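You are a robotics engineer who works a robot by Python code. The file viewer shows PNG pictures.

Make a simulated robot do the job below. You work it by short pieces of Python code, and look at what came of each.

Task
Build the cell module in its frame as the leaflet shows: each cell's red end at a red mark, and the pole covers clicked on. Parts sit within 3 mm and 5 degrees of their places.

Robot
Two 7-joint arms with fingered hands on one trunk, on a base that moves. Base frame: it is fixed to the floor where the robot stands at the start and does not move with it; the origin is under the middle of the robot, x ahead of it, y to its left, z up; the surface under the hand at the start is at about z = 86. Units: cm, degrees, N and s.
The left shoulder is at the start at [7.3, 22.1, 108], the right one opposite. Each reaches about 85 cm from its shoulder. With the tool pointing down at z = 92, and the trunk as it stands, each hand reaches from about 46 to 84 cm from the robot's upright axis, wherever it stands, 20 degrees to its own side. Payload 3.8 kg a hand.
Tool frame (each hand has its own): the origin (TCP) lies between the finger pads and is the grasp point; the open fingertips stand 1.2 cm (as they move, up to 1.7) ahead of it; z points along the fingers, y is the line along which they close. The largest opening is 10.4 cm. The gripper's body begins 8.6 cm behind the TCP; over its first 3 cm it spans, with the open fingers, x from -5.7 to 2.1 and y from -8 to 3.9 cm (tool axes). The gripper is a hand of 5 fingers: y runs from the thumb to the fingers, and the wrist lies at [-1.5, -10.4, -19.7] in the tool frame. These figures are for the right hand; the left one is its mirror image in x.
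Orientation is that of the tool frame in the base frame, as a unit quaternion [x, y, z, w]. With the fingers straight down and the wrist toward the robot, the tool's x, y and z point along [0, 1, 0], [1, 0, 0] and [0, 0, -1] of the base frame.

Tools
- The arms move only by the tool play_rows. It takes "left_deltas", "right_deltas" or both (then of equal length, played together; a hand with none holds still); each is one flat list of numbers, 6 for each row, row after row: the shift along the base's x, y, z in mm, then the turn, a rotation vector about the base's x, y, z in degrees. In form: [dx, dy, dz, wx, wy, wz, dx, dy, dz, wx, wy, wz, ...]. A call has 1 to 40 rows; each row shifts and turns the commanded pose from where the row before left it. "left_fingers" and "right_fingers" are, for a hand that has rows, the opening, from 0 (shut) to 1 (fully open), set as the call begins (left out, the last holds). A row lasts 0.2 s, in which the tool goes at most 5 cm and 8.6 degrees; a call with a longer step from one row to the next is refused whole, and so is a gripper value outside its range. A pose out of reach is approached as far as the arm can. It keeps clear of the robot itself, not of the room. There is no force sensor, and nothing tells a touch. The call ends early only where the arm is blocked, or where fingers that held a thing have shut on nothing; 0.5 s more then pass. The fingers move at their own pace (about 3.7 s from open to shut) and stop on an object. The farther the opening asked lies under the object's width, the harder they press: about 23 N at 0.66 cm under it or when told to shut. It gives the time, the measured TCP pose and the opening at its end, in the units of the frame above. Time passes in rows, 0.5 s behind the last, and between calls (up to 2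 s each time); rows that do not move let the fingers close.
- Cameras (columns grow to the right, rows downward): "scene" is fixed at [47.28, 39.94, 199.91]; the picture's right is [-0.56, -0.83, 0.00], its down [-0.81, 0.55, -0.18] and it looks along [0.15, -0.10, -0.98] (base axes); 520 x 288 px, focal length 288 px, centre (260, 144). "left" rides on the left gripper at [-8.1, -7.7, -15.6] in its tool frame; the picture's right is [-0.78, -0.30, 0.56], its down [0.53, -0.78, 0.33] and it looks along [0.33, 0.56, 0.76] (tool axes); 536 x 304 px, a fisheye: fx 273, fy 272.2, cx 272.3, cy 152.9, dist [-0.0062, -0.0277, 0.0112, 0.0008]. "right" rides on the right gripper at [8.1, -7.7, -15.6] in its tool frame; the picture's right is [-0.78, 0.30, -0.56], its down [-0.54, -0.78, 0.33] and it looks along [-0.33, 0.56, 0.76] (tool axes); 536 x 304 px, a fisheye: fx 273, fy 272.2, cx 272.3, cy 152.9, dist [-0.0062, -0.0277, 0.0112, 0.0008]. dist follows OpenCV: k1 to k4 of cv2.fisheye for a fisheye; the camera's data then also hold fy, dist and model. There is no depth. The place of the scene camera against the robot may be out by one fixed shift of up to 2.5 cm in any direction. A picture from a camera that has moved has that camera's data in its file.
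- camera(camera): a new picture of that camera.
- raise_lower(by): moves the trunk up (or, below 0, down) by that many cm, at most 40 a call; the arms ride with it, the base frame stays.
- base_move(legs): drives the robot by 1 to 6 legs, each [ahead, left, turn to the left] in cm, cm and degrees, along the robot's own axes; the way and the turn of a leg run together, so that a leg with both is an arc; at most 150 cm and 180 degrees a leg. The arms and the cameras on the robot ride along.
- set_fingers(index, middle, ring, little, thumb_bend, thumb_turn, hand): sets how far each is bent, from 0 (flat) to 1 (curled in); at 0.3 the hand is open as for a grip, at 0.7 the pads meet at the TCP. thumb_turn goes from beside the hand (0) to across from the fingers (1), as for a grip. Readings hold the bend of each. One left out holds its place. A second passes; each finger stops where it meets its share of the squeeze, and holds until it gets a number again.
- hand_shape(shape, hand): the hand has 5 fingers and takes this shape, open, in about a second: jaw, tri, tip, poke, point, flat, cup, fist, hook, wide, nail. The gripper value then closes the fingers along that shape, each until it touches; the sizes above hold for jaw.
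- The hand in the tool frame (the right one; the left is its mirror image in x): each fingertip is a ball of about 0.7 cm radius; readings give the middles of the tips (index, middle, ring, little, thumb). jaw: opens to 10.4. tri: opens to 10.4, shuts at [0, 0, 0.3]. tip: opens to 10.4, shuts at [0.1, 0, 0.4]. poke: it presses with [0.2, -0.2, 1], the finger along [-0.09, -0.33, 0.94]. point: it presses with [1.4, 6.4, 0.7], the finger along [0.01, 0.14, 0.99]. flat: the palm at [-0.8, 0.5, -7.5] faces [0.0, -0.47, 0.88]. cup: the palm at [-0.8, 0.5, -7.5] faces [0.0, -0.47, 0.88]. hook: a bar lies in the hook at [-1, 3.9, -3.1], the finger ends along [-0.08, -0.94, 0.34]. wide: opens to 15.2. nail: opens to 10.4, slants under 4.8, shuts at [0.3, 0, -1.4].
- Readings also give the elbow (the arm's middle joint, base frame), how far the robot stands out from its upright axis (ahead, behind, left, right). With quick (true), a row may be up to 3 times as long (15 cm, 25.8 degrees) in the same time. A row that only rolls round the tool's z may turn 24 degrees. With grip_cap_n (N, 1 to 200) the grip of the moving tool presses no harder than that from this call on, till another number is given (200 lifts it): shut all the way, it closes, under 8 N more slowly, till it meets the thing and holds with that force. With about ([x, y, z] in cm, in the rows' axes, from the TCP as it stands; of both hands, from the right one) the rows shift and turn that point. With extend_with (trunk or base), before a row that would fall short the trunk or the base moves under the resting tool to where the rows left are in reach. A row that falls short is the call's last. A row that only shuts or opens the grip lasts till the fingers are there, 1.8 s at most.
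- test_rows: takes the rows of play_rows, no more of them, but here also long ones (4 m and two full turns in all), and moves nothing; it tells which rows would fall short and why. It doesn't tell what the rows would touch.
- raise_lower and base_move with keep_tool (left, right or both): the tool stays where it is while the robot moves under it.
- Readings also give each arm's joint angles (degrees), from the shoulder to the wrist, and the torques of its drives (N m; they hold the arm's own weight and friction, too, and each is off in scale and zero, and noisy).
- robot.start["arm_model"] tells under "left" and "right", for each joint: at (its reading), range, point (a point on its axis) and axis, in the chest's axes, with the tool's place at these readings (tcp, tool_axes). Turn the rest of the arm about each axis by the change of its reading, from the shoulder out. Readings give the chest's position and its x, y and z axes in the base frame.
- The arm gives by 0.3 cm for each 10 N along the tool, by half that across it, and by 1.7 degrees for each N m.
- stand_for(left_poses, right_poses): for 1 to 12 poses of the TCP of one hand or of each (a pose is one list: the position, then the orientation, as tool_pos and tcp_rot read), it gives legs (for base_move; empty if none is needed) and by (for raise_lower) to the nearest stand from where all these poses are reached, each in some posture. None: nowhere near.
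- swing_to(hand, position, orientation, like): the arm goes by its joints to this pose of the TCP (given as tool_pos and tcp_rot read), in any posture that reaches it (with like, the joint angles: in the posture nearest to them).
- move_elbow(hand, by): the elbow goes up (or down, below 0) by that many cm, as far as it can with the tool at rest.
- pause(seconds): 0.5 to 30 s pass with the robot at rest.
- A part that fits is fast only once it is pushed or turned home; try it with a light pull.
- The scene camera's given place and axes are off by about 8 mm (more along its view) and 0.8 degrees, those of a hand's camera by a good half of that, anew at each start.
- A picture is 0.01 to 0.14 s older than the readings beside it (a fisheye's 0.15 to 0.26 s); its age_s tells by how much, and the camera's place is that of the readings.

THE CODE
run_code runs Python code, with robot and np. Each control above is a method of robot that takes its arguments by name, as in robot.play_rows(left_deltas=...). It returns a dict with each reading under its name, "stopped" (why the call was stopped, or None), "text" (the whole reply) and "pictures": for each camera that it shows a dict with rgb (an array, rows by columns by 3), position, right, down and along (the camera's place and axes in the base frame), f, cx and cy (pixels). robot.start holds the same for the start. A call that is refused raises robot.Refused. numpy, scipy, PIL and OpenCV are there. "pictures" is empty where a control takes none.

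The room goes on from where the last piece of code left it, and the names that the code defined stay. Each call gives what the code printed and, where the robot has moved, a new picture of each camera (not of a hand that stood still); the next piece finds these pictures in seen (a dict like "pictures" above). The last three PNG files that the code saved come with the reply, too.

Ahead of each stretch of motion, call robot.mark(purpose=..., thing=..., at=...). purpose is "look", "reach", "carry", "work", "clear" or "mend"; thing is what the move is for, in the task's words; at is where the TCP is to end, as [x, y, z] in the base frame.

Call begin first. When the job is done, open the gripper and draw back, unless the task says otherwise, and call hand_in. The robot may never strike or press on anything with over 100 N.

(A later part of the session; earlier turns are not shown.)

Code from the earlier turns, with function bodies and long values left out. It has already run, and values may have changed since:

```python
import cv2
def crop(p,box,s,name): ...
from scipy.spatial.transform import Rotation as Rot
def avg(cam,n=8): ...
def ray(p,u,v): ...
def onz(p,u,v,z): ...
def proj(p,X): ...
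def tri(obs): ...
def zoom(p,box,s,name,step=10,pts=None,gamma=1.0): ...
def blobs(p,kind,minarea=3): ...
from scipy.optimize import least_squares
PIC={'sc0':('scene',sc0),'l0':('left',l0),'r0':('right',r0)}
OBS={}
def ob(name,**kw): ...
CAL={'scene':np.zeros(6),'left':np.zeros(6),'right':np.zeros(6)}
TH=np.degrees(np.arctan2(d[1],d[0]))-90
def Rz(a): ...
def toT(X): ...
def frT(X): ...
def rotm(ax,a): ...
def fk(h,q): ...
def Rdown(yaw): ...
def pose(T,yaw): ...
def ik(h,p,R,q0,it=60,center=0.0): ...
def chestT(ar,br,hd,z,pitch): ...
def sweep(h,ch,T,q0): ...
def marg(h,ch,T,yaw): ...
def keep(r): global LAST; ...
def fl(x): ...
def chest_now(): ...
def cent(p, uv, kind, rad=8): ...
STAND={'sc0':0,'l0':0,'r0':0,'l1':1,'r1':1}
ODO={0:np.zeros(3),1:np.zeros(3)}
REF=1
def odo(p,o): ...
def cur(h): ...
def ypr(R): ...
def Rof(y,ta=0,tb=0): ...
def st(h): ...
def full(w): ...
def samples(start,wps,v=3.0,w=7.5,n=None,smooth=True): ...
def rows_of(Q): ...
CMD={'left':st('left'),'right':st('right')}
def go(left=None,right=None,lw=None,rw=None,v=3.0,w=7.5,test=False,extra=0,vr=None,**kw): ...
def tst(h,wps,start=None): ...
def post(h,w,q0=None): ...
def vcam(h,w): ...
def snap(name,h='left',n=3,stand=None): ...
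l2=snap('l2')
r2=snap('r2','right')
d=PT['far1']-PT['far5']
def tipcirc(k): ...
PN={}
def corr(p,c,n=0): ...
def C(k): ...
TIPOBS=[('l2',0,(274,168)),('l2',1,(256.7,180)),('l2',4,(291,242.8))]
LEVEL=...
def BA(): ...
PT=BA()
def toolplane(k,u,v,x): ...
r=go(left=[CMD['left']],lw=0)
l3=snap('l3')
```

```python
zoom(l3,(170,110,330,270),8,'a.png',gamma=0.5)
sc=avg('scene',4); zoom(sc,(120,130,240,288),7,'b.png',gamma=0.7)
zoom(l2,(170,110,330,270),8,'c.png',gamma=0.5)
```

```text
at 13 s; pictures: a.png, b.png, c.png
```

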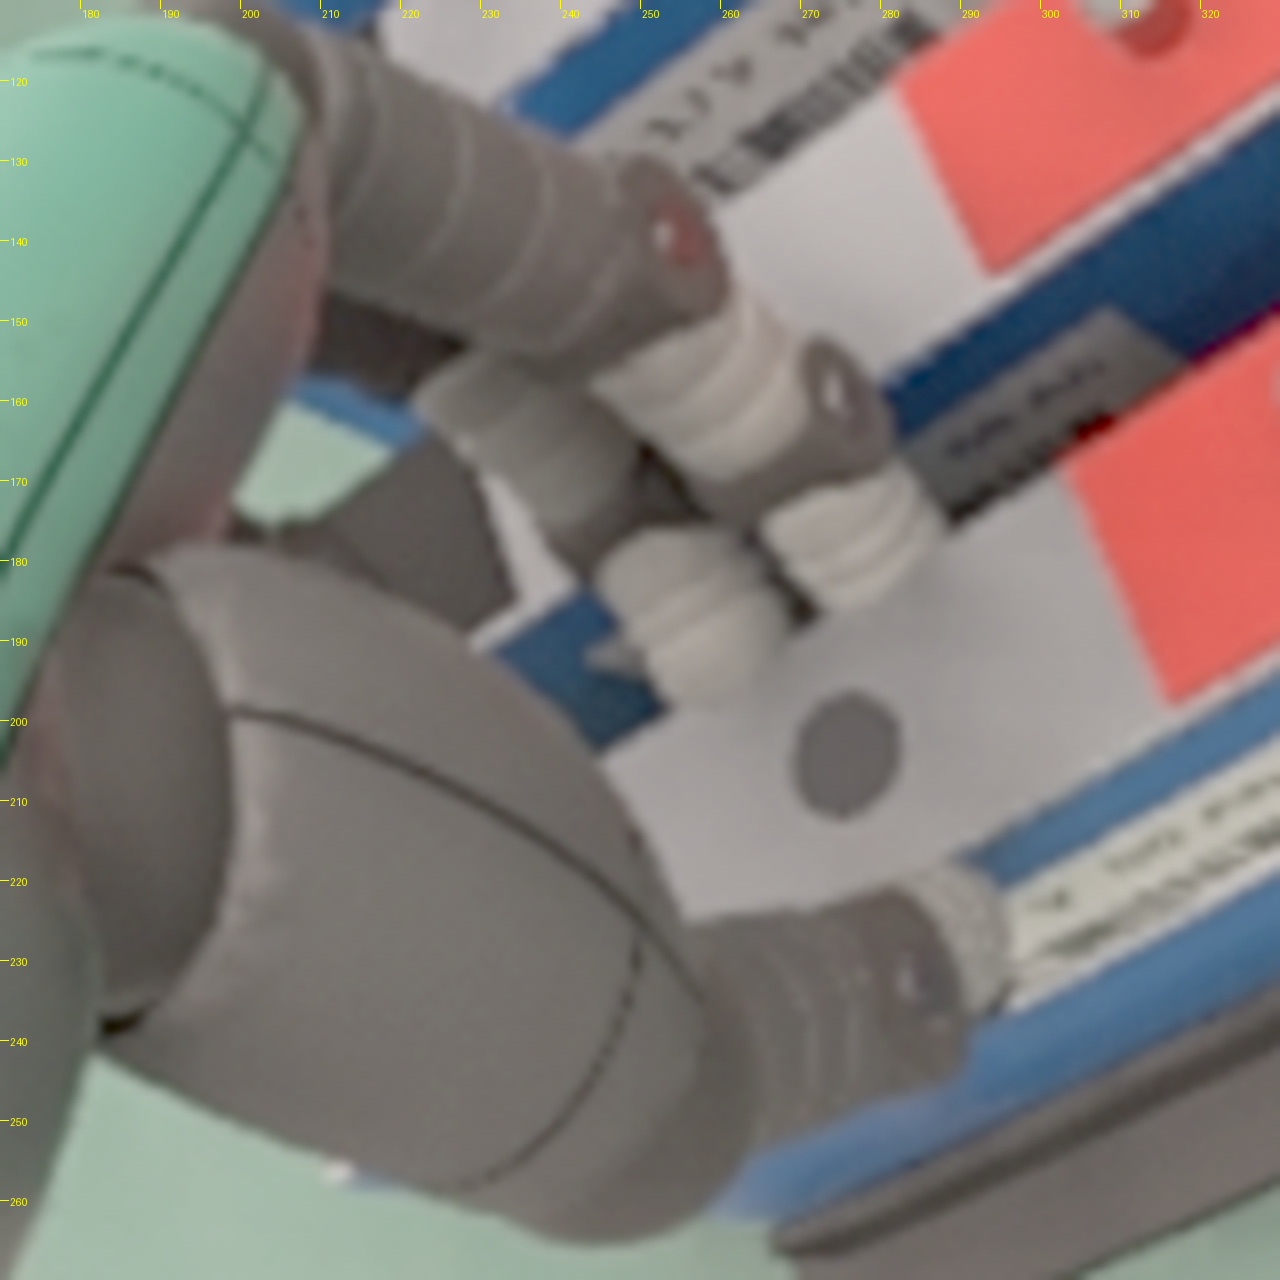

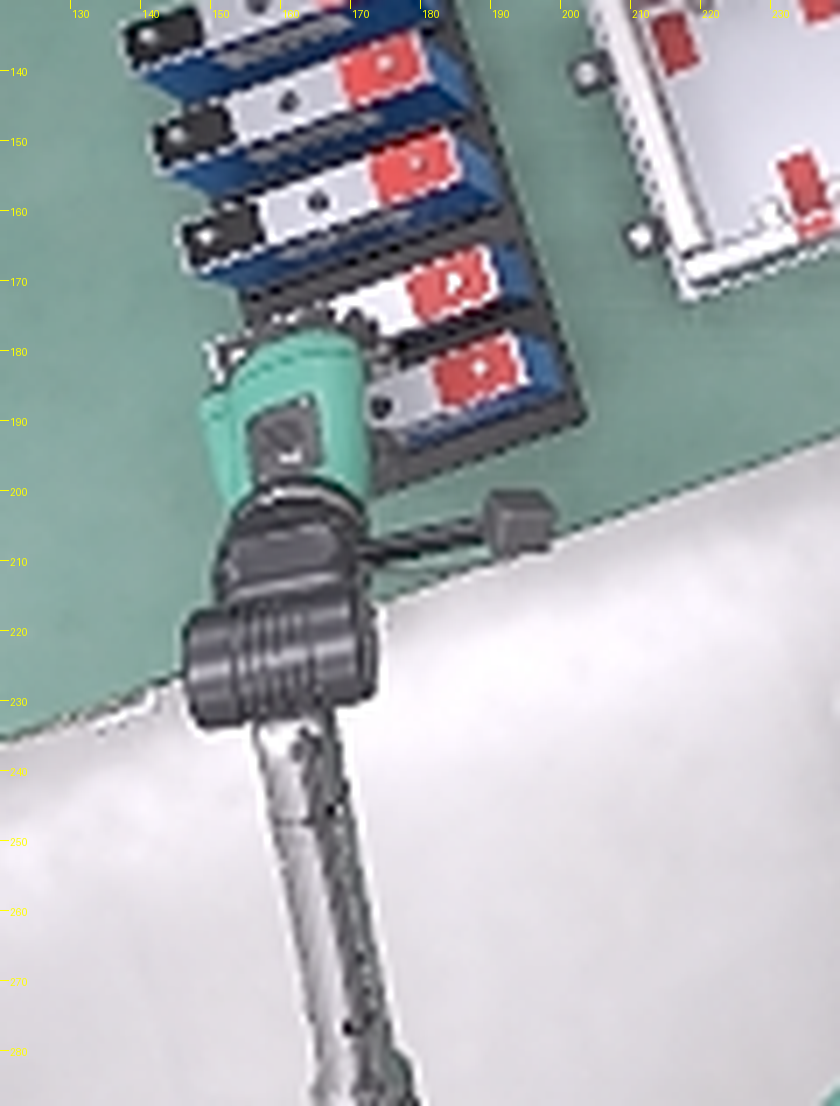

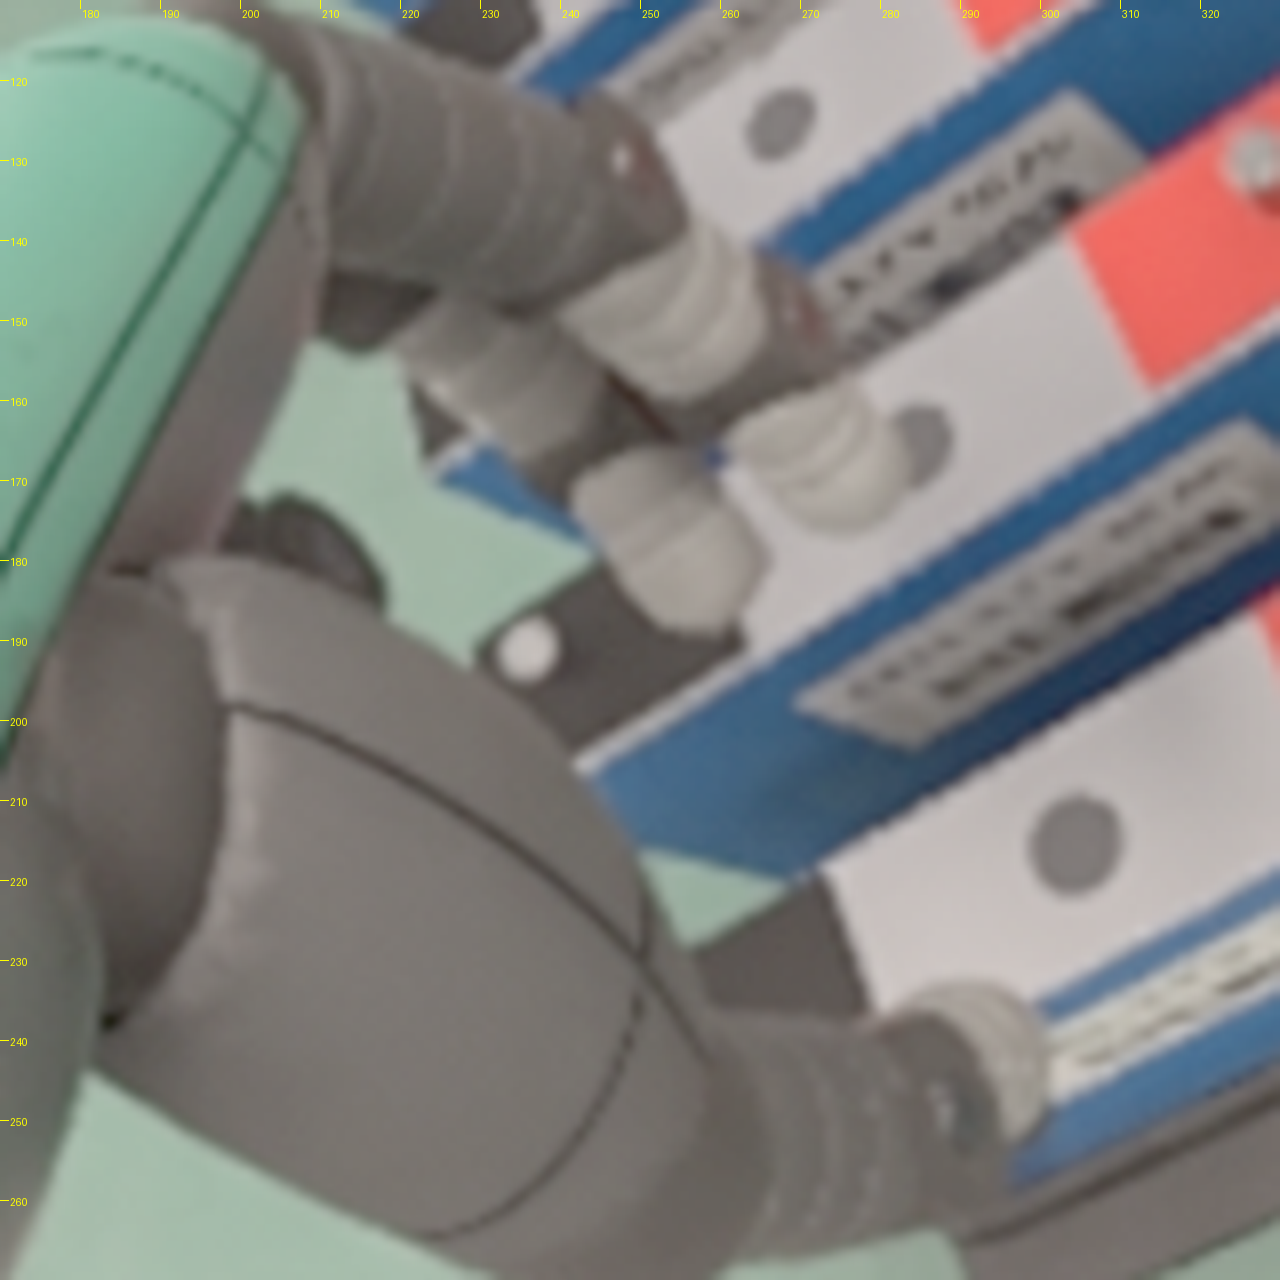

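```python
print('DIP',[toolplane('l3',274.5,159,x)[0] for x in (-1.6,-1.9,-2.2)])
print('PIP',[toolplane('l3',254.5,139.5,x)[0] for x in (-1.9,-2.2,-2.4)])
print('thumb IP',[toolplane('l3',284,233,x)[0] for x in (-0.6,-0.9,-1.2)])
print('cell2 edge',[toT(onz(C('l3'),u,v,95.5)) for u,v in [(229,191),(282,158),(343.5,113.5)]])
for c,sl,y in ((11.6,-8.87,90),(11.6,8.3,90)):
    print(go(left=[[-10.45,27.72,99,0],[c,27.7,99,0],[c,27.7,94.6,0],[c,27.7,106,0],[0,sl,106,y],[0,sl,95,y]],v=4,w=8,test=True).split('\n')[0])
```

```text
DIP [array([-1.6 ,  2.71, -0.58]), array([-1.9 ,  2.23, -1.27]), array([-2.2 ,  1.74, -1.96])]
PIP [array([-1.9 ,  3.09, -3.2 ]), array([-2.2 ,  2.57, -3.81]), array([-2.4 ,  2.22, -4.21])]
thumb IP [array([-0.6 , -2.84, -1.14]), array([-0.9 , -3.04, -1.72]), array([-1.2 , -3.25, -2.3 ])]
cell2 edge [array([-7.39, 31.59, 95.5 ]), array([-7.62, 26.01, 95.5 ]), array([-7.44, 20.35, 95.5 ])]
every row is in reach
every row is in reach
at 13 s; pictures: scene
```

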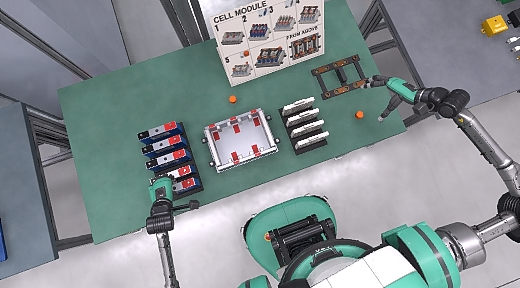

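```python
robot.mark(purpose='mend',thing='cell',at=fl(frT([-10.45,27.72,98.5])))
r=go(left=[[-10.45,27.72,96.5,0],[-10.45,27.72,98.5,0]],v=[0.4,1.2],lw=4.3)
robot.mark(purpose='reach',thing='cell',at=fl(frT([11.64,27.7,95.1])))
r=go(left=[[10.5,27.7,98.8,0],[11.7,27.7,97.5,0]],v=[3.2,1.0],lw=3.6)
l4=snap('l4')
zoom(l4,(170,60,536,304),3.6,'a.png',pts=[proj(C('l4'),v) for v in PT.values()]+tipcirc('l4'))
print(r['left_fingertips'],r['left_joint torques'])
```

```text
left rows 7 at [-10.55  27.55  98.64  -0.09   0.09  -0.07] err [-0.1  -0.17  0.14 -0.09  0.09 -0.07] w 4.34 q [-4.4, 51.6, 17.3, 120.7, 49.5, -78.0, 13.9]
left rows 10 at [11.5  27.74 97.49 -0.09  0.16  0.02] err [-0.2   0.04 -0.01 -0.09  0.16  0.02] w 3.39 q [53.2, 34.4, -20.2, 62.3, 39.6, -69.4, -0.9]
[[-0.91, 2.5, 0.44], [0.88, 2.47, 0.39], [2.47, -0.67, -5.5], [3.68, -0.81, -6.14], [0.05, -2.65, 0.28]] [18.71, 5.09, 5.31, 7.37, -0.02, 0.82, 0.12]
at 18 s; pictures: scene, left, a.png
```

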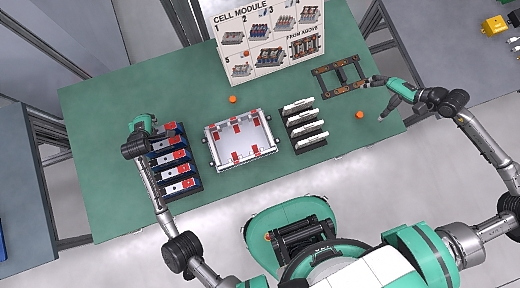

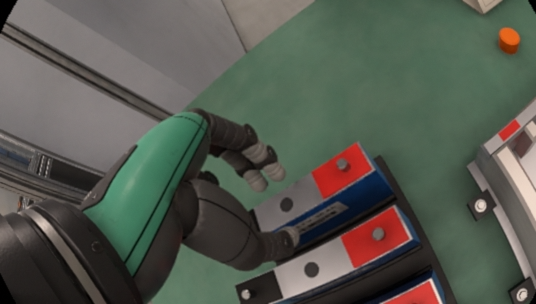

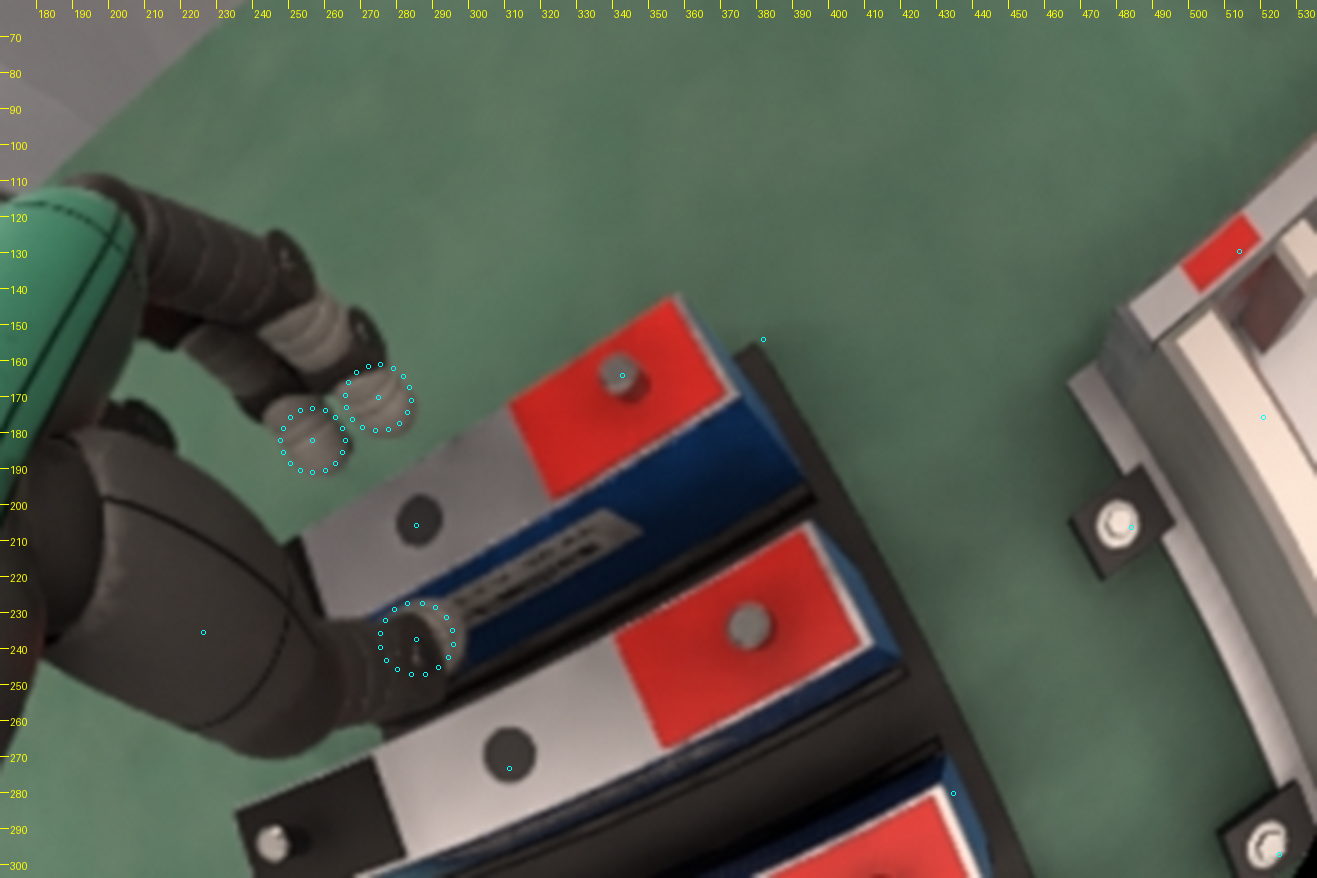

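```python
ob('vent5',l4=cent(l4,(286.4,204.5),'dark',10)); ob('vent4',l4=cent(l4,(311.5,269.5),'dark',11)); ob('poleR5',l4=(341.8,163.3))
ob('boltLF',l4=(480.5,205.3)); ob('boltLN',l4=(522,294.5)); ob('far1',l4=cent(l4,(509,130),'red')); ob('crackFR',l4=(380,154.5)); ob('c3FR',l4=(431.3,277.3))
ob('poleR4',l4=(377.8,233.5),l2=(285.6,61),l3=(264.3,32.4))
ob('vent3',l3=cent(l3,(241.5,102),'dark',8)); ob('vent4',l3=cent(l3,(231,70.3),'dark',6.5)); ob('poleR3',l3=(281,59.5)); ob('poleR5',l3=(251.8,13)); ob('boltLF',l3=(369.2,47.5)); ob('boltLN',l3=(419.2,102.4))
ob('near2',l3=cent(l3,(506.5,49),'red')); ob('crackNR',l3=(416,211)); ob('crackNL',l3=(274.2,283)); ob('crackFR',l3=(301.5,38.7)); ob('c3FR',l3=(297,47)); ob('c3NR',l3=(308,62))
PT=BA()
for n,v in PT.items():
    if n[:4] in('vent','far1','far3','far5','near','bolt','pole','floo','crac'): print(n,toT(v))
print({k:v.round(2) for k,v in PN.items()})
print([proj(C('l2'),frT(l2['tcp'][:3]+Rof(*l2['tcp'][3:])@l2['tips'][i]))-uv for k,i,uv in TIPOBS])
def resid(k): print(k,{n:(proj(C(k),PT[n])-OBS[n][k]).round(1).tolist() for n in PT if k in OBS[n]})
resid('l4');resid('l3');resid('l2');resid('l1')
sc=avg('scene',4); zoom(sc,(120,100,290,215),7,'b.png')
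zoom(l4,(440,0,536,100),8,'a.png',pts=[proj(C('l4'),v) for v in PT.values()])
```

```text
rms px 0.1954066839175798 {'scene': array([ 0.02, -1.34,  0.5 ,  0.19,  0.1 ,  0.81, -0.02,  0.03,  0.  ,  0.  ]), 'left': array([-0.11, -0.03, -0.44,  0.11,  0.43,  0.44, -0.47,  0.68,  1.08,  0.12]), 'right': array([-0.32,  0.16,  0.15, -0.53, -0.14,  0.07, -0.31,  0.22,  0.58, -0.05])} {0: array([-0.08, -0.02,  0.13]), 1: array([0., 0., 0.])} sd [0.08 0.09 0.21 0.19 0.2  0.14 0.26 0.86 0.82 0.17] sd pt [0.13 0.1  0.16]
far1 [ 7.77  8.25 91.22]
far3 [ 7.76 -0.36 91.22]
far5 [ 7.79 -8.96 91.23]
near2 [-8.79  3.91 91.24]
near4 [-8.76 -4.73 91.24]
floor1 [ 4.55  8.21 86.41]
floor3 [ 4.48 -0.39 86.41]
boltRF [  4.48 -14.22  87.12]
boltRN [ -5.52 -14.25  87.11]
vent5 [11.68 27.65 95.57]
vent4 [ 6.1  27.65 95.57]
vent3 [ 0.52 27.68 95.58]
crackNR [-14.17  19.53  86.16]
crackFR [15.08 19.5  86.23]
floor5 [ 4.55 -8.98 86.41]
boltLF [ 4.5  13.44 87.12]
boltLN [-5.53 13.44 87.12]
crackNL [-14.3   35.57  86.86]
vent1 [-10.68  27.69  95.58]
vent2 [-5.09 27.67 95.58]
poleR1 [-10.68  22.07  96.65]
poleR2 [-5.07 22.06 96.64]
poleR3 [ 0.49 22.07 96.65]
poleR5 [11.67 22.06 96.65]
poleB2 [-5.05 33.31 96.65]
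poleB3 [ 0.51 33.32 96.65]
poleB5 [11.53 33.24 96.64]
poleR4 [ 6.13 22.06 96.6 ]
{'sc0': array([ 0.  , -0.  ,  0.  ,  0.  ,  0.  ,  0.01]), 'l0': array([ 0.01, -0.  ,  0.02, -0.02, -0.02,  0.02]), 'r0': array([ 0.  , -0.  , -0.02, -0.  , -0.02, -0.03]), 'l1': array([-0.05,  0.  , -0.09,  0.17, -0.17, -0.14]), 'r1': array([-0.  ,  0.01,  0.  , -0.05,  0.02, -0.03]), 'l2': array([ 0.06,  0.  ,  0.07, -0.15,  0.1 ,  0.05]), 'r2': array([-0.01, -0.01,  0.02,  0.02, -0.01,  0.06]), 'l3': array([ 0.02, -0.03,  0.1 ,  0.03, -0.01,  0.06]), 'l4': array([-0.04,  0.02, -0.34, -0.02,  0.1 ,  0.01])}
[array([ 0.2 , -0.28]), array([-0.04,  0.28]), array([-0.99,  0.53])]
l4 {'far1': [0.4, -0.1], 'vent5': [-0.2, -0.0], 'vent4': [-0.2, 0.1], 'crackFR': [0.1, -0.2], 'boltLF': [0.3, -0.1], 'boltLN': [-0.1, 0.0], 'poleR5': [-0.0, 0.2], 'c3FR': [0.0, -0.0], 'poleR4': [-0.0, 0.0]}
l3 {'near2': [-0.2, 0.0], 'vent4': [-0.1, -0.2], 'vent3': [-0.1, 0.0], 'crackNR': [-0.0, -0.3], 'crackFR': [0.2, 0.3], 'boltLF': [-0.1, 0.2], 'boltLN': [0.0, -0.1], 'crackNL': [-0.0, -0.2], 'poleR3': [0.1, 0.1], 'poleR5': [-0.0, -0.1], 'c3NR': [-0.1, 0.3], 'c3FR': [0.3, -0.0], 'poleR4': [0.0, -0.1]}
l2 {'far1': [-0.3, 0.1], 'near2': [-0.1, 0.2], 'floor3': [-0.2, -0.1], 'vent5': [0.1, -0.1], 'vent4': [0.1, -0.1], 'vent3': [0.1, 0.0], 'crackNR': [-0.1, -0.0], 'crackFR': [0.3, 0.3], 'boltLF': [-0.0, 0.1], 'boltLN': [-0.0, 0.2], 'crackNL': [-0.0, 0.0], 'vent1': [0.2, 0.1], 'poleR1': [-0.1, 0.0], 'poleR2': [0.0, -0.0], 'poleR3': [-0.0, -0.2], 'poleR5': [0.1, 0.1], 'poleB2': [0.2, -0.0], 'c1NR': [0.0, 0.0], 'c1FR': [0.0, -0.2], 'c3NR': [0.1, -0.3], 'c3FR': [-0.3, 0.0], 'poleR4': [0.1, 0.1]}
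l1 {'far1': [0.0, -0.2], 'far3': [0.2, -0.1], 'far5': [-0.1, -0.1], 'near2': [0.3, 0.2], 'near4': [0.1, 0.2], 'floor3': [-0.0, -0.2], 'cov1': [-0.1, 0.1], 'leaf': [0.1, -0.4], 'vent5': [0.1, -0.1], 'vent4': [0.1, -0.1], 'vent3': [-0.0, -0.1], 'crackNR': [-0.0, 0.2], 'crackFR': [-0.1, -0.1], 'floor5': [0.1, -0.1], 'boltLF': [-0.3, 0.1], 'boltLN': [0.0, -0.0], 'crackNL': [0.0, 0.4], 'rackFL': [-0.1, -0.4], 'vent1': [-0.0, 0.1], 'vent2': [0.1, 0.2], 'poleR1': [0.3, 0.2], 'poleR2': [-0.2, -0.1], 'poleR3': [-0.1, -0.1], 'poleR5': [-0.1, -0.5], 'poleB2': [-0.4, 0.3], 'poleB3': [0.0, -0.0], 'poleB5': [-0.1, -0.5], 'c1NR': [0.0, 0.1], 'c1FR': [-0.0, 0.3], 'c3NR': [-0.2, 0.1], 'c3FR': [-0.4, -0.1], 'c3NL': [0.1, 0.0], 'c3FL': [0.1, 0.3]}
at 18 s; pictures: b.png, a.png
```

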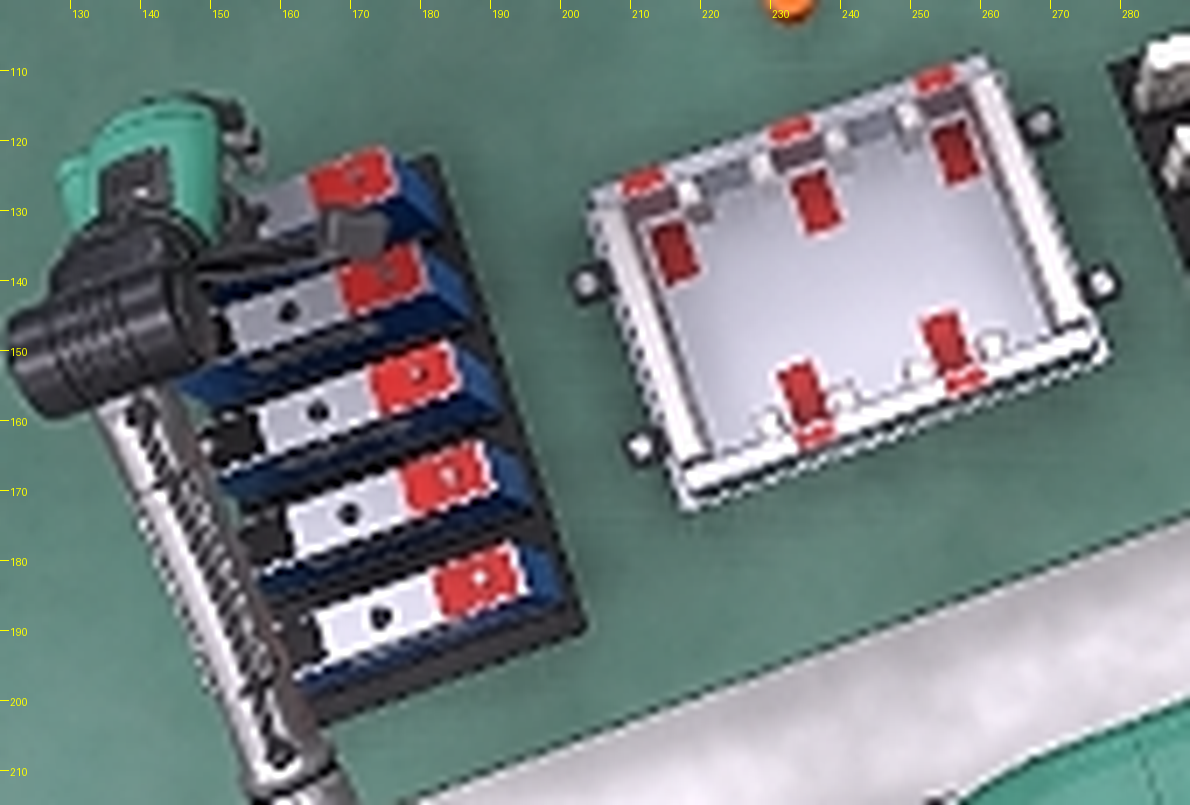

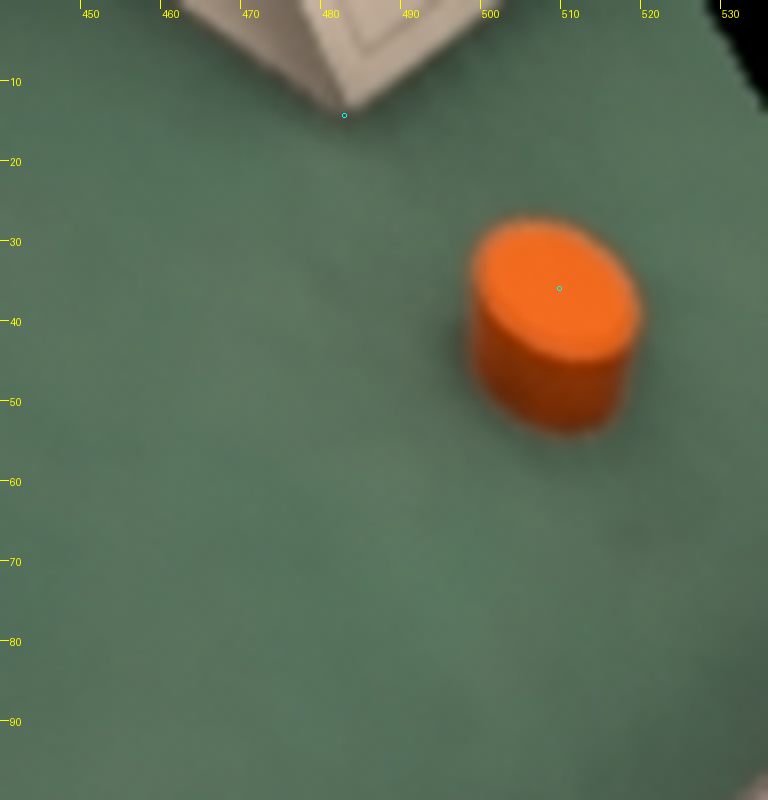

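```python
import inspect
SIGP=[.13,.13,.13,.2,.2,.2]
GRASP=[('l3','vent1b',-0.04),('l3','poleR1b',-0.04)]
def tcp_true(k,c=None):
    # tool pose (bench axes) that goes with the fitted camera pose
    p=PIC[k][1]; c=C(k) if c is None else c; n=corr(p,CAL[PIC[k][0]])
    return tcp_from(n,c,p['tcp'])
def tcp_from(n,c,w):
    M=np.stack([c['right'],c['down'],c['along']],1)@np.stack([n['right'],n['down'],n['along']],0)
    P_=c['position']+M@(frT(w[:3])-n['position']); R=Rz(-TH)@M@Rz(TH)@Rof(*w[3:])
    return toT(P_),R
def BA(nfev=25):
    names=[n for n in OBS if len(OBS[n])>1]
    X0=np.array([PT[n] if n in PT else tri([(C(k),*uv) for k,uv in OBS[n].items()])[0] for n in names])
    cams=['scene','left','right']; sts=[s for s in ODO if s!=REF]
    pics=[k for k in PIC if any(k in OBS[n] for n in names)]
    idx={k:[i for i,n in enumerate(names) if k in OBS[n]] for k in pics}; uvs={k:np.array([OBS[names[i]][k] for i in idx[k]]) for k in pics}
    lv=[[names.index(n) for n in g if n in names] for g in LEVEL]
    sig=np.r_[[1.5,1.5,2,.8,.8,.8,.5,.3,.3,.01],[.3,.3,.4,.4,.4,.4,.4,1,1,.4]*2,[1,1,.7]*len(sts),SIGP*len(pics)]
    n0=len(sig); n1=30+3*len(sts); cache={}
    def f(x):
        r=[x[:n0]/sig]; X=x[n0:].reshape(-1,3); cs={}
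        for j,k in enumerate(pics):
            i=cams.index(PIC[k][0]); o=x[30+3*sts.index(STAND[k]):][:3] if STAND[k]!=REF else np.zeros(3)
            key=(k,x[10*i:10*i+10].tobytes(),x[n1+6*j:n1+6*j+6].tobytes(),o.tobytes())
            if key not in cache:
                c=odo(corr(PIC[k][1],x[10*i:10*i+10],x[n1+6*j:n1+6*j+6]),o); ex=[]
                n=corr(PIC[k][1],x[10*i:10*i+10])
                for kk,ti,uv in TIPOBS:
                    if kk==k: w=n['tcp']; ex+=list((proj(n,frT(w[:3]+Rof(*w[3:])@n['tips'][ti]))-uv)/1.5)
                cache[key]=(c,np.array(ex),tcp_from(n,c,n['tcp']) if k=='l3' else None)
            c,ex,tt=cache[key]; r.append(ex)
            r.append(np.ravel(proj(c,X[idx[k]])-uvs[k])/0.3)
            if tt is not None:
                Y=toT(onz(c,275.7,204.3,X[names.index('vent3'),2])); r.append([((tt[1].T@(Y-tt[0]))[1]+0.04)/0.06])
        for g in lv: r.append((X[g,2]-X[g,2].mean())/0.02)
        return np.concatenate(r)
    s=least_squares(f,np.r_[np.concatenate([CAL[c] for c in cams]),np.ravel([ODO[t] for t in sts]),np.ravel([PN.get(k,np.zeros(6)) for k in pics]),np.ravel(X0)],loss='soft_l1',f_scale=2,max_nfev=nfev,x_scale='jac')
    for i,c in enumerate(cams): CAL[c]=s.x[10*i:10*i+10]
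    for i,t in enumerate(sts): ODO[t]=s.x[30+3*i:33+3*i]
    for j,k in enumerate(pics): PN[k]=s.x[n1+6*j:n1+6*j+6]
    print('rms px',np.sqrt(np.mean(s.fun[n0:]**2))*.3, CAL,ODO)
    return {n:s.x[n0+3*i:n0+3+3*i] for i,n in enumerate(names)}
ob('cov1',l4=(509.6,36))
PT=BA()
for n,v in PT.items():
    if n[:4] in('vent','far1','far3','far5','near','bolt','pole','floo','cov1'): print(n,toT(v))
for k in ('l2','l3','l4'):
    p,R=tcp_true(k); print(k,p,ypr(R),'read',PIC[k][1]['tcp'])
zt=PT['vent4'][2]
c=C('l4'); v4=toT(PT['vent4']); v5=toT(PT['vent5'])
print('red4',[toT(onz(c,u,v,zt))-v4 for u,v in [(340.2,236.3),(354.5,268),(409.2,238.6),(392.8,206)]])
print('lid4',[toT(onz(c,u,v,zt))-v4 for u,v in [(412.8,239),(394.8,204.3),(235,285.3),(273.7,269.8),(283,298)]])
print('red5',[toT(onz(c,u,v,zt))-v5 for u,v in [(311.2,172.3),(323.3,199),(372.3,169.2),(356.7,142.3)]])
print('lid5',[toT(onz(c,u,v,zt))-v5 for u,v in [(375.8,169.7),(358.5,140.8),(253.5,209)]])
```

```text
rms px 0.18349674760403012 {'scene': array([-0.07, -1.11,  0.78,  0.34,  0.05,  0.64,  0.02,  0.03,  0.  ,  0.  ]), 'left': array([-0.07,  0.05, -0.24,  0.31,  0.33,  0.18, -0.07,  0.13,  0.57,  0.07]), 'right': array([-0.39,  0.09,  0.39, -0.33, -0.11, -0.02, -0.17,  0.31,  0.4 , -0.09])} {0: array([-0.02, -0.09,  0.09]), 1: array([0., 0., 0.])}
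far1 [ 8.    8.33 90.99]
far3 [ 8.02 -0.27 91.  ]
far5 [ 8.08 -8.86 91.01]
near2 [-8.54  3.97 91.01]
near4 [-8.5  -4.68 91.01]
floor1 [ 4.8   8.29 86.18]
floor3 [ 4.76 -0.31 86.18]
boltRF [  4.79 -14.12  86.9 ]
boltRN [ -5.22 -14.18  86.89]
cov1 [16.99 -2.84 87.44]
vent5 [11.91 27.78 95.26]
vent4 [ 6.3  27.76 95.26]
vent3 [ 0.72 27.76 95.26]
floor5 [ 4.85 -8.91 86.18]
boltLF [ 4.72 13.51 86.9 ]
boltLN [-5.3  13.49 86.89]
vent1 [-10.5   27.74  95.26]
vent2 [-4.91 27.74 95.26]
poleR1 [-10.49  22.11  96.34]
poleR2 [-4.88 22.13 96.34]
poleR3 [ 0.7  22.15 96.34]
poleR5 [11.9  22.18 96.34]
poleB2 [-4.9  33.36 96.34]
poleB3 [ 0.68 33.42 96.34]
poleB5 [11.73 33.38 96.34]
poleR4 [ 6.32 22.16 96.32]
l2 [-10.76  27.38 100.91] [0.09 0.11 0.35] read [-10.78  27.41 101.09   0.08   0.14   0.18]
l3 [-10.39  27.85  95.48] [ 0.18  0.39 -1.19] read [-10.57  27.87  95.64   0.24   0.4   -1.17]
l4 [11.36 27.67 97.8 ] [-0.2   0.07  0.11] read [11.5  27.74 97.49 -0.09  0.16  0.02]
red4 [array([ 1.3 , -2.96,  0.  ]), array([-1.21, -3.  ,  0.  ]), array([-1.18, -7.17,  0.  ]), array([ 1.33, -7.19,  0.  ])]
lid4 [array([-1.33, -7.37,  0.  ]), array([ 1.36, -7.37,  0.  ]), array([1.25, 7.29, 0.  ]), array([1.2 , 3.04, 0.  ]), array([-1.21,  3.08,  0.  ])]
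red5 [array([ 1.29, -2.97, -0.  ]), array([-1.17, -2.96, -0.  ]), array([-1.18, -7.2 , -0.  ]), array([ 1.33, -7.22, -0.  ])]
lid5 [array([-1.36, -7.4 , -0.  ]), array([ 1.35, -7.4 , -0.  ]), array([ 1.2 ,  3.06, -0.  ])]
at 18 s; pictures: none, as the robot has not moved
```

```python
def rel(h,da=0,db=0,dz=0,dy=0,dta=0,dtb=0): return CMD[h]+np.array([da,db,dz,dy,dta,dtb])
robot.mark(purpose='reach',thing='cell',at=fl(frT(st('left')[:3]+[.52,.1,-3.05])))
r=go(left=[rel('left',.52,.1,-0.7),rel('left',.52,.1,-3.1)],v=[0.9,1.2])
print(r['left_joint torques'])
if st('left')[2]-CMD['left'][2]<0.3:
    r=go(left=[CMD['left']],lw=0)
print(r['left_fingertips'],r['left_joint torques'])
l5=snap('l5')
zoom(l5,(170,60,536,304),3.6,'a.png',pts=tipcirc('l5'),gamma=.7)
```

```text
left rows 4 at [12.13 27.78 94.6  -0.09  0.16  0.02] err [-0.09 -0.02  0.2  -0.09  0.16  0.02] w 3.39 q [52.5, 32.7, -20.6, 57.8, 39.1, -64.9, -2.7]
[18.16, 4.97, 4.66, 7.64, 0.02, 0.72, 0.1]
left rows 2 at [12.15 27.82 94.55  0.33  0.    0.  ] err [-0.07  0.02  0.15  0.33  0.    0.  ] w 1.75 q [52.4, 32.6, -20.6, 57.8, 39.0, -64.8, -2.6]
[[-0.98, 1.54, 0.6], [0.83, 1.48, 0.4], [2.51, -0.72, -6.09], [3.61, -0.84, -6.66], [0.03, -2.03, 0.15]] [18.71, 5.12, 4.65, 7.84, 0.08, 0.69, 0.08]
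at 21 s; pictures: scene, left, a.png
```

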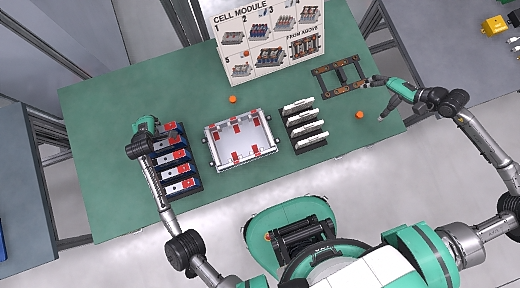

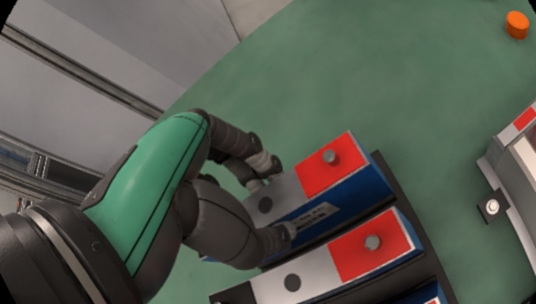

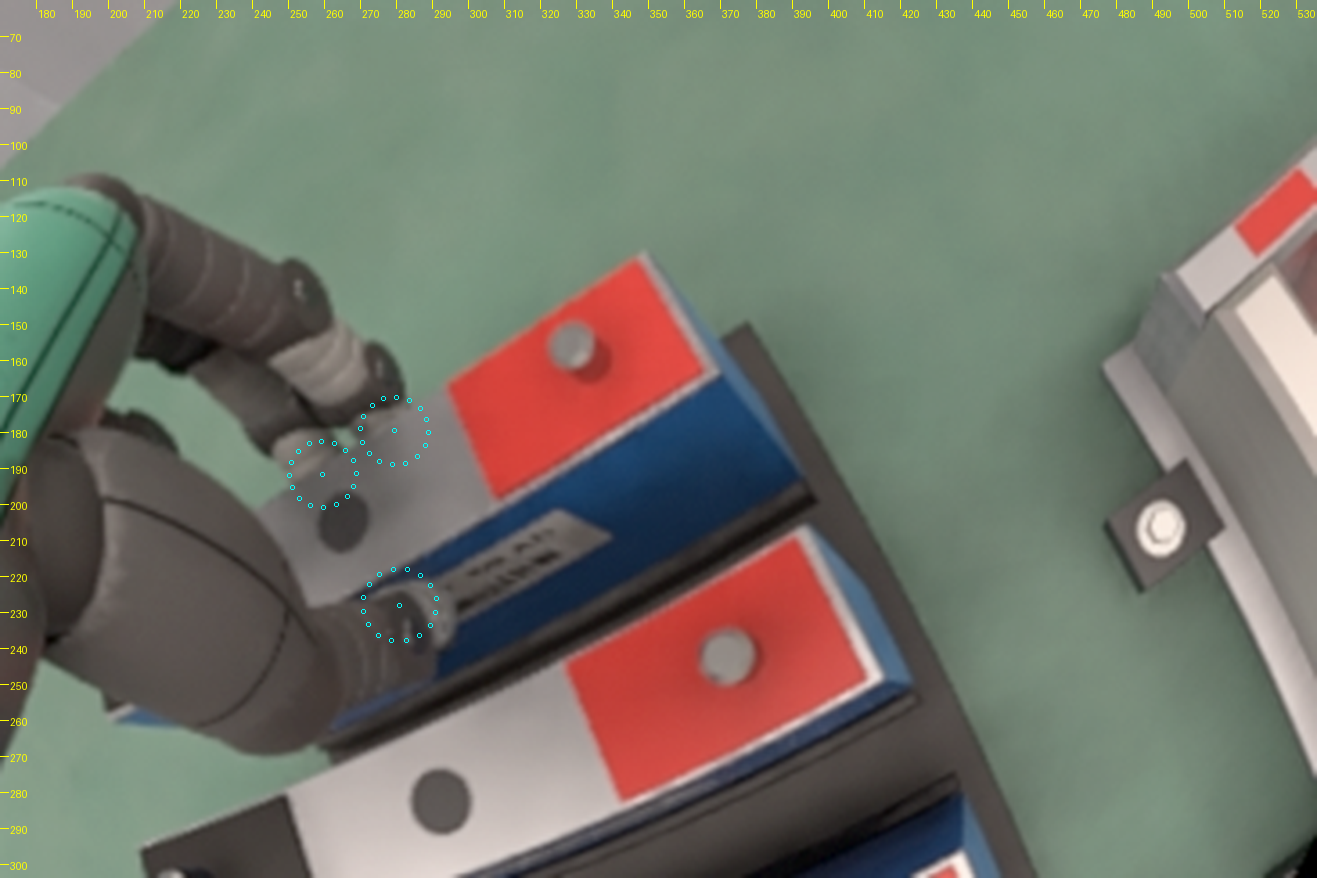

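```python
from scipy.ndimage import map_coordinates, gaussian_filter
def camT(c):
    q=dict(c); q['position']=toT(c['position'])
    for k in ('right','down','along'): q[k]=Rz(-TH)@c[k]
    return q
def N(k): return camT(odo(corr(PIC[k][1],CAL[PIC[k][0]]),ODO[STAND[k]]))   # camera as the arm reads it, bench axes
def PR(x): return Rot.from_rotvec(np.radians([x[4],x[5],0])).as_matrix()@Rz(x[3])
def xf(x,Pn): return np.asarray(Pn,float)@PR(x).T+x[:3]
def rect(x0,x1,y0,y1,z): 
    c=[(x0,y0,z),(x1,y0,z),(x1,y1,z),(x0,y1,z)]; return [(c[i],c[(i+1)%4]) for i in range(4)]
HANDMASK=np.zeros((304,536),np.uint8)
cv2.fillPoly(HANDMASK,[np.array([(0,200),(120,130),(170,104),(215,108),(262,124),(285,155),(292,178),(272,200),(262,215),(300,214),(304,240),(266,275),(215,275),(175,255),(140,304),(0,304)],np.int32)],1)
def hidden(cam,X,boxes):
    h=np.zeros(len(X),bool)
    for x,lo,hi in boxes:
        R=PR(x); o=R.T@(cam['position']-x[:3]); d=(X-cam['position'])@R
        with np.errstate(divide='ignore',invalid='ignore'):
            t0=(np.array(lo)-o)/d; t1=(np.array(hi)-o)/d
        tn=np.minimum(t0,t1).max(1); tf=np.maximum(t0,t1).min(1); L=np.linalg.norm(d,axis=1)
        h|=((np.minimum(tf,1)-tn)*L>0.12)&(tf>0)
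    return h
def efit(cam,segs,x0,ranges=(5,3,2,1.5),boxes=(),own=(),mask=HANDMASK,prior=(2,2,2,8,8,8),step=0.3,thr=4,verbose=True):
    img=gaussian_filter(cam['flt'],(0.5,0.5,0)); x=np.array(x0,float); x00=x.copy()
    Pn=[];D=[];ID=[]
    for i,(a,b) in enumerate(segs):
        a=np.array(a,float);b=np.array(b,float);L=np.linalg.norm(b-a); m=min(0.22,L*0.35)
        for s in np.linspace(m,L-m,max(1,int(L/step))): Pn.append(a+(b-a)*s/L);D.append((b-a)/L);ID.append(i)
    Pn=np.array(Pn);D=np.array(D);ID=np.array(ID); H,W=img.shape[:2]
    for rg in ranges:
        X=xf(x,Pn); uv=proj(cam,X); t=proj(cam,xf(x,Pn+0.05*D))-uv; t/=np.linalg.norm(t,axis=1)[:,None]; n=np.c_[-t[:,1],t[:,0]]
        ok=(uv[:,0]>3)&(uv[:,0]<W-4)&(uv[:,1]>3)&(uv[:,1]<H-4)
        if mask is not None: ok[ok]&=mask[uv[ok,1].astype(int),uv[ok,0].astype(int)]==0
        ok&=~hidden(cam,X,list(boxes)+[(x,lo,hi) for lo,hi in own])
        ss=np.arange(-rg-.5,rg+.51,0.1); G=uv[:,None]+ss[None,:,None]*n[:,None]
        prof=np.stack([map_coordinates(img[...,c],[G[...,1]-.5,G[...,0]-.5],order=3,mode='nearest') for c in range(3)],-1)
        g=np.linalg.norm(prof[:,10:]-prof[:,:-10],axis=2); s2=ss[5:-5]
        j=g.argmax(1); ok&=(g.max(1)>thr)&(j>0)&(j<len(s2)-1)
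        tgt=uv+s2[j][:,None]*n
        def f(y): return np.r_[((proj(cam,xf(y,Pn[ok]))-tgt[ok])*n[ok]).sum(1)/0.4]
        def f2(y):
            r=f(y); return np.r_[np.sign(r)*np.sqrt(np.log1p(r*r)),(y-x00)/np.array(prior)]
        s=least_squares(f2,x); x=s.x
    r=f(x)*.4
    if verbose: print('fit',x,'n',ok.sum(),'med px',round(float(np.median(abs(r))),2),'inl',round(float(np.mean(abs(r)<.6)),2))
    efit.last=dict(uv=proj(cam,xf(x,Pn[ok])),tgt=tgt[ok],id=ID[ok],r=r)
    return x
# cell frame: origin at the middle of its top, x across (away in the rack), red end at -y
CELL=rect(-1.25,1.25,-7.2,-3.0,0)+[((-1.35,-7.4,-.05),(-1.35,7.4,-.05)),((1.35,-2.8,0),(1.35,7.4,0)),((-1.25,3.03,0),(1.25,3.03,0)),
      ((-1.35,-7.4,-.3),(-1.35,-7.4,-9.1)),((1.35,-7.4,-.3),(1.35,-7.4,-9.1)),((-1.35,7.4,-.3),(-1.35,7.4,-9.1)),((-1.35,-7.4,-9.1),(-1.35,7.4,-9.1))]
CBOX=((-1.35,-7.4,-9.1),(1.35,7.4,0))
def circ(cx,cy,z,r,n=12): 
    c=[(cx+r*np.cos(a),cy+r*np.sin(a),z) for a in np.linspace(0,2*np.pi,n+1)]; return list(zip(c[:-1],c[1:]))
def pnp(cam,pts,uvs,x0,prior=(3,3,3,10,10,10)):
    x0=np.array(x0,float); s=least_squares(lambda x:np.r_[np.ravel(proj(cam,xf(x,pts))-np.array(uvs))/.5,(x-x0)/np.array(prior)],x0); return s.x
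def inhand(k,x):
    w=PIC[k][1]['tcp']; R=Rof(*w[3:]); return R.T@(x[:3]-w[:3]), R.T@PR(x)
c=N('l5')
x=pnp(c,[(0,0,0),(1.25,-3,0),(-1.25,-3,0),(-1.25,-7.2,0),(1.25,-7.2,0),(0,-5.6,1.08)],[(265,205),(294,167),(308.3,198.8),(366,163.3),(347.5,131.3),(328.5,155.5)],[12,27.8,95.2,0,0,0])
x5=efit(c,CELL[:-1],x); uv=efit.last['uv']; print(inhand('l5',x5)[0])
x=pnp(c,[(0,0,0),(1.25,-3,0),(-1.25,-3,0),(-1.25,-7.2,0),(1.25,-7.2,0),(0,-5.6,1.08)],[(292.5,282.5),(327.3,244),(342.8,282.8),(411.5,248),(391.5,208.5),(372,242)],[6.4,27.8,95.2,0,0,0])
x4=efit(c,CELL[:7],x); print(inhand('l5',x4)[0])
zoom(l5,(170,100,450,304),4.6,'a.png',pts=np.r_[uv,efit.last['uv']],gamma=.7)
print(go(left=[rel('left',dz=11.5),[-0.2,-8.9,105,90],[-0.2,-8.9,95,90]],v=3,w=7.5,test=True).split('\n')[0])
```

```text
fit [11.75 27.89 95.5   0.06  0.1  -3.19] n 100 med px 0.19 inl 0.94
[ 0.07 -0.4  -0.95]
fit [ 6.11 27.74 95.68  0.62 -2.43  1.73] n 80 med px 0.21 inl 0.8
[-0.04 -6.04 -1.13]
every row is in reach
at 21 s; pictures: scene, a.png
```

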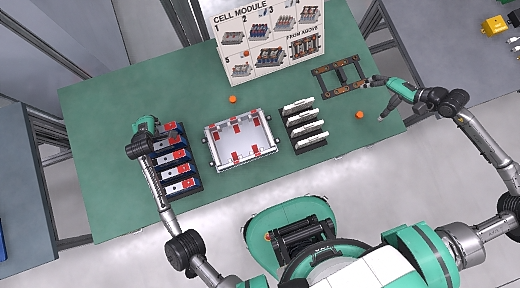

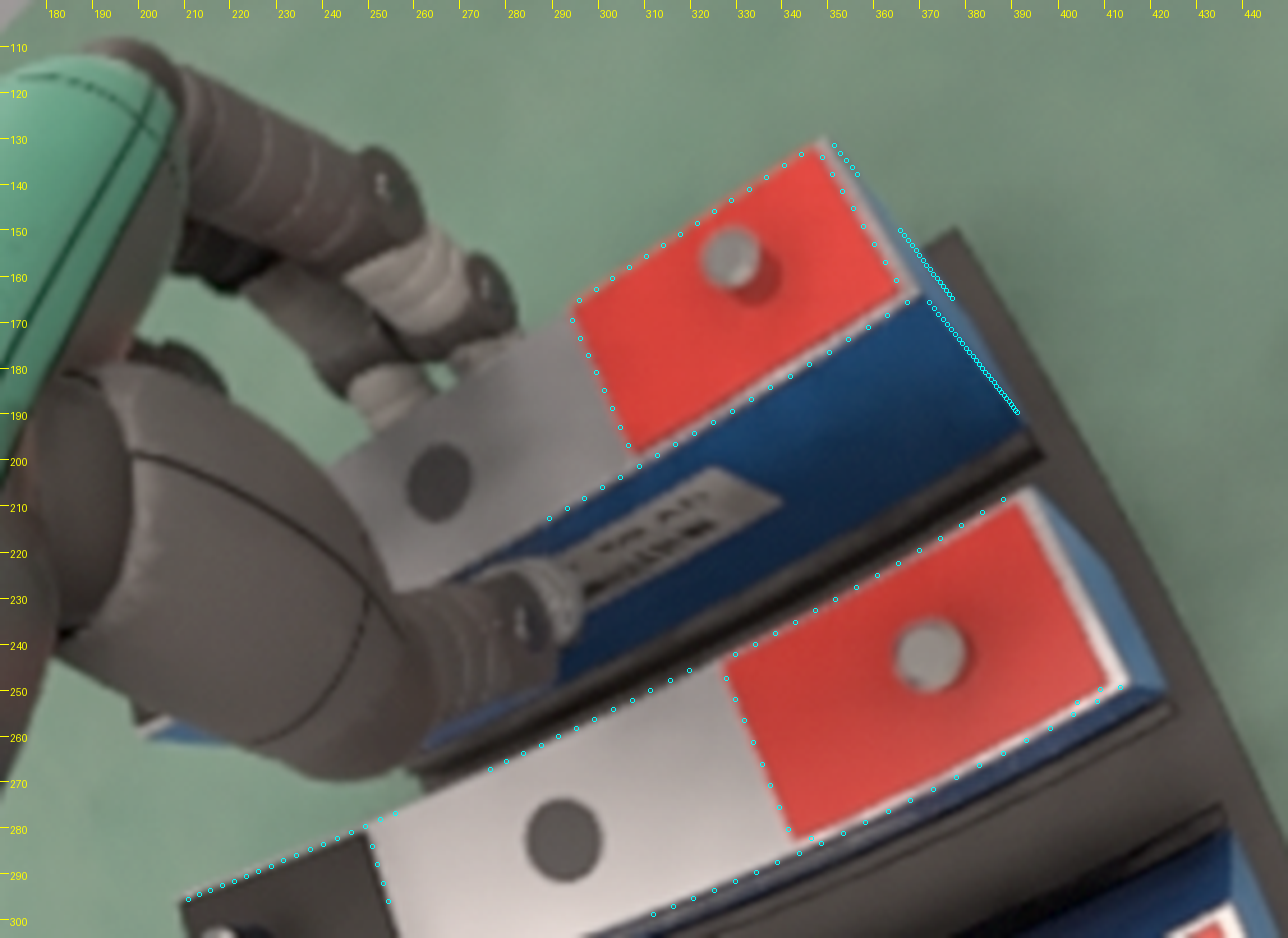

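```python
def carry_guess(k0,x0,k1):
    p,R=inhand(k0,x0); w=PIC[k1][1]['tcp']; Rt=Rof(*w[3:]); Rc=Rt@R
    return np.r_[w[:3]+Rt@p, ypr(Rc@Rdown(0))]
def ih(k,x):
    p,R=inhand(k,x); return np.r_[p,ypr(Rdown(0)@R@Rdown(0))]
robot.mark(purpose='carry',thing='cell',at=fl(frT([-0.25,-8.9,94.4])))
r=go(left=[rel('left',dz=2.2)],v=0.9)
l6=snap('l6'); x6=efit(N('l6'),CELL,carry_guess('l5',x5,'l6')); print(ih('l5',x5),ih('l6',x6),r['left_fingertips'],r['left_joint torques'])
zoom(l6,(170,100,450,304),4.6,'a.png',pts=efit.last['uv'],gamma=.7)
```

```text
left rows 4 at [12.18 27.86 96.79  0.24 -0.02  0.16] err [-0.04  0.06  0.19  0.24 -0.02  0.16] w 1.75 q [53.8, 33.3, -20.3, 59.8, 39.1, -67.9, -1.9]
fit [11.82 27.93 97.7   0.44  0.55 -2.68] n 91 med px 0.13 inl 0.87
[ 0.07 -0.4  -0.95 -0.26  0.09 -3.19] [ 0.07 -0.36 -0.91  0.21  0.56 -2.84] [[-0.81, 1.46, 0.46], [0.84, 1.53, 0.43], [2.56, -0.47, -6.63], [3.64, -0.53, -7.13], [0.03, -2.03, 0.15]] [25.61, 5.42, 6.99, 10.18, 0.19, 1.5, 0.1]
at 23 s; pictures: scene, left, a.png
```

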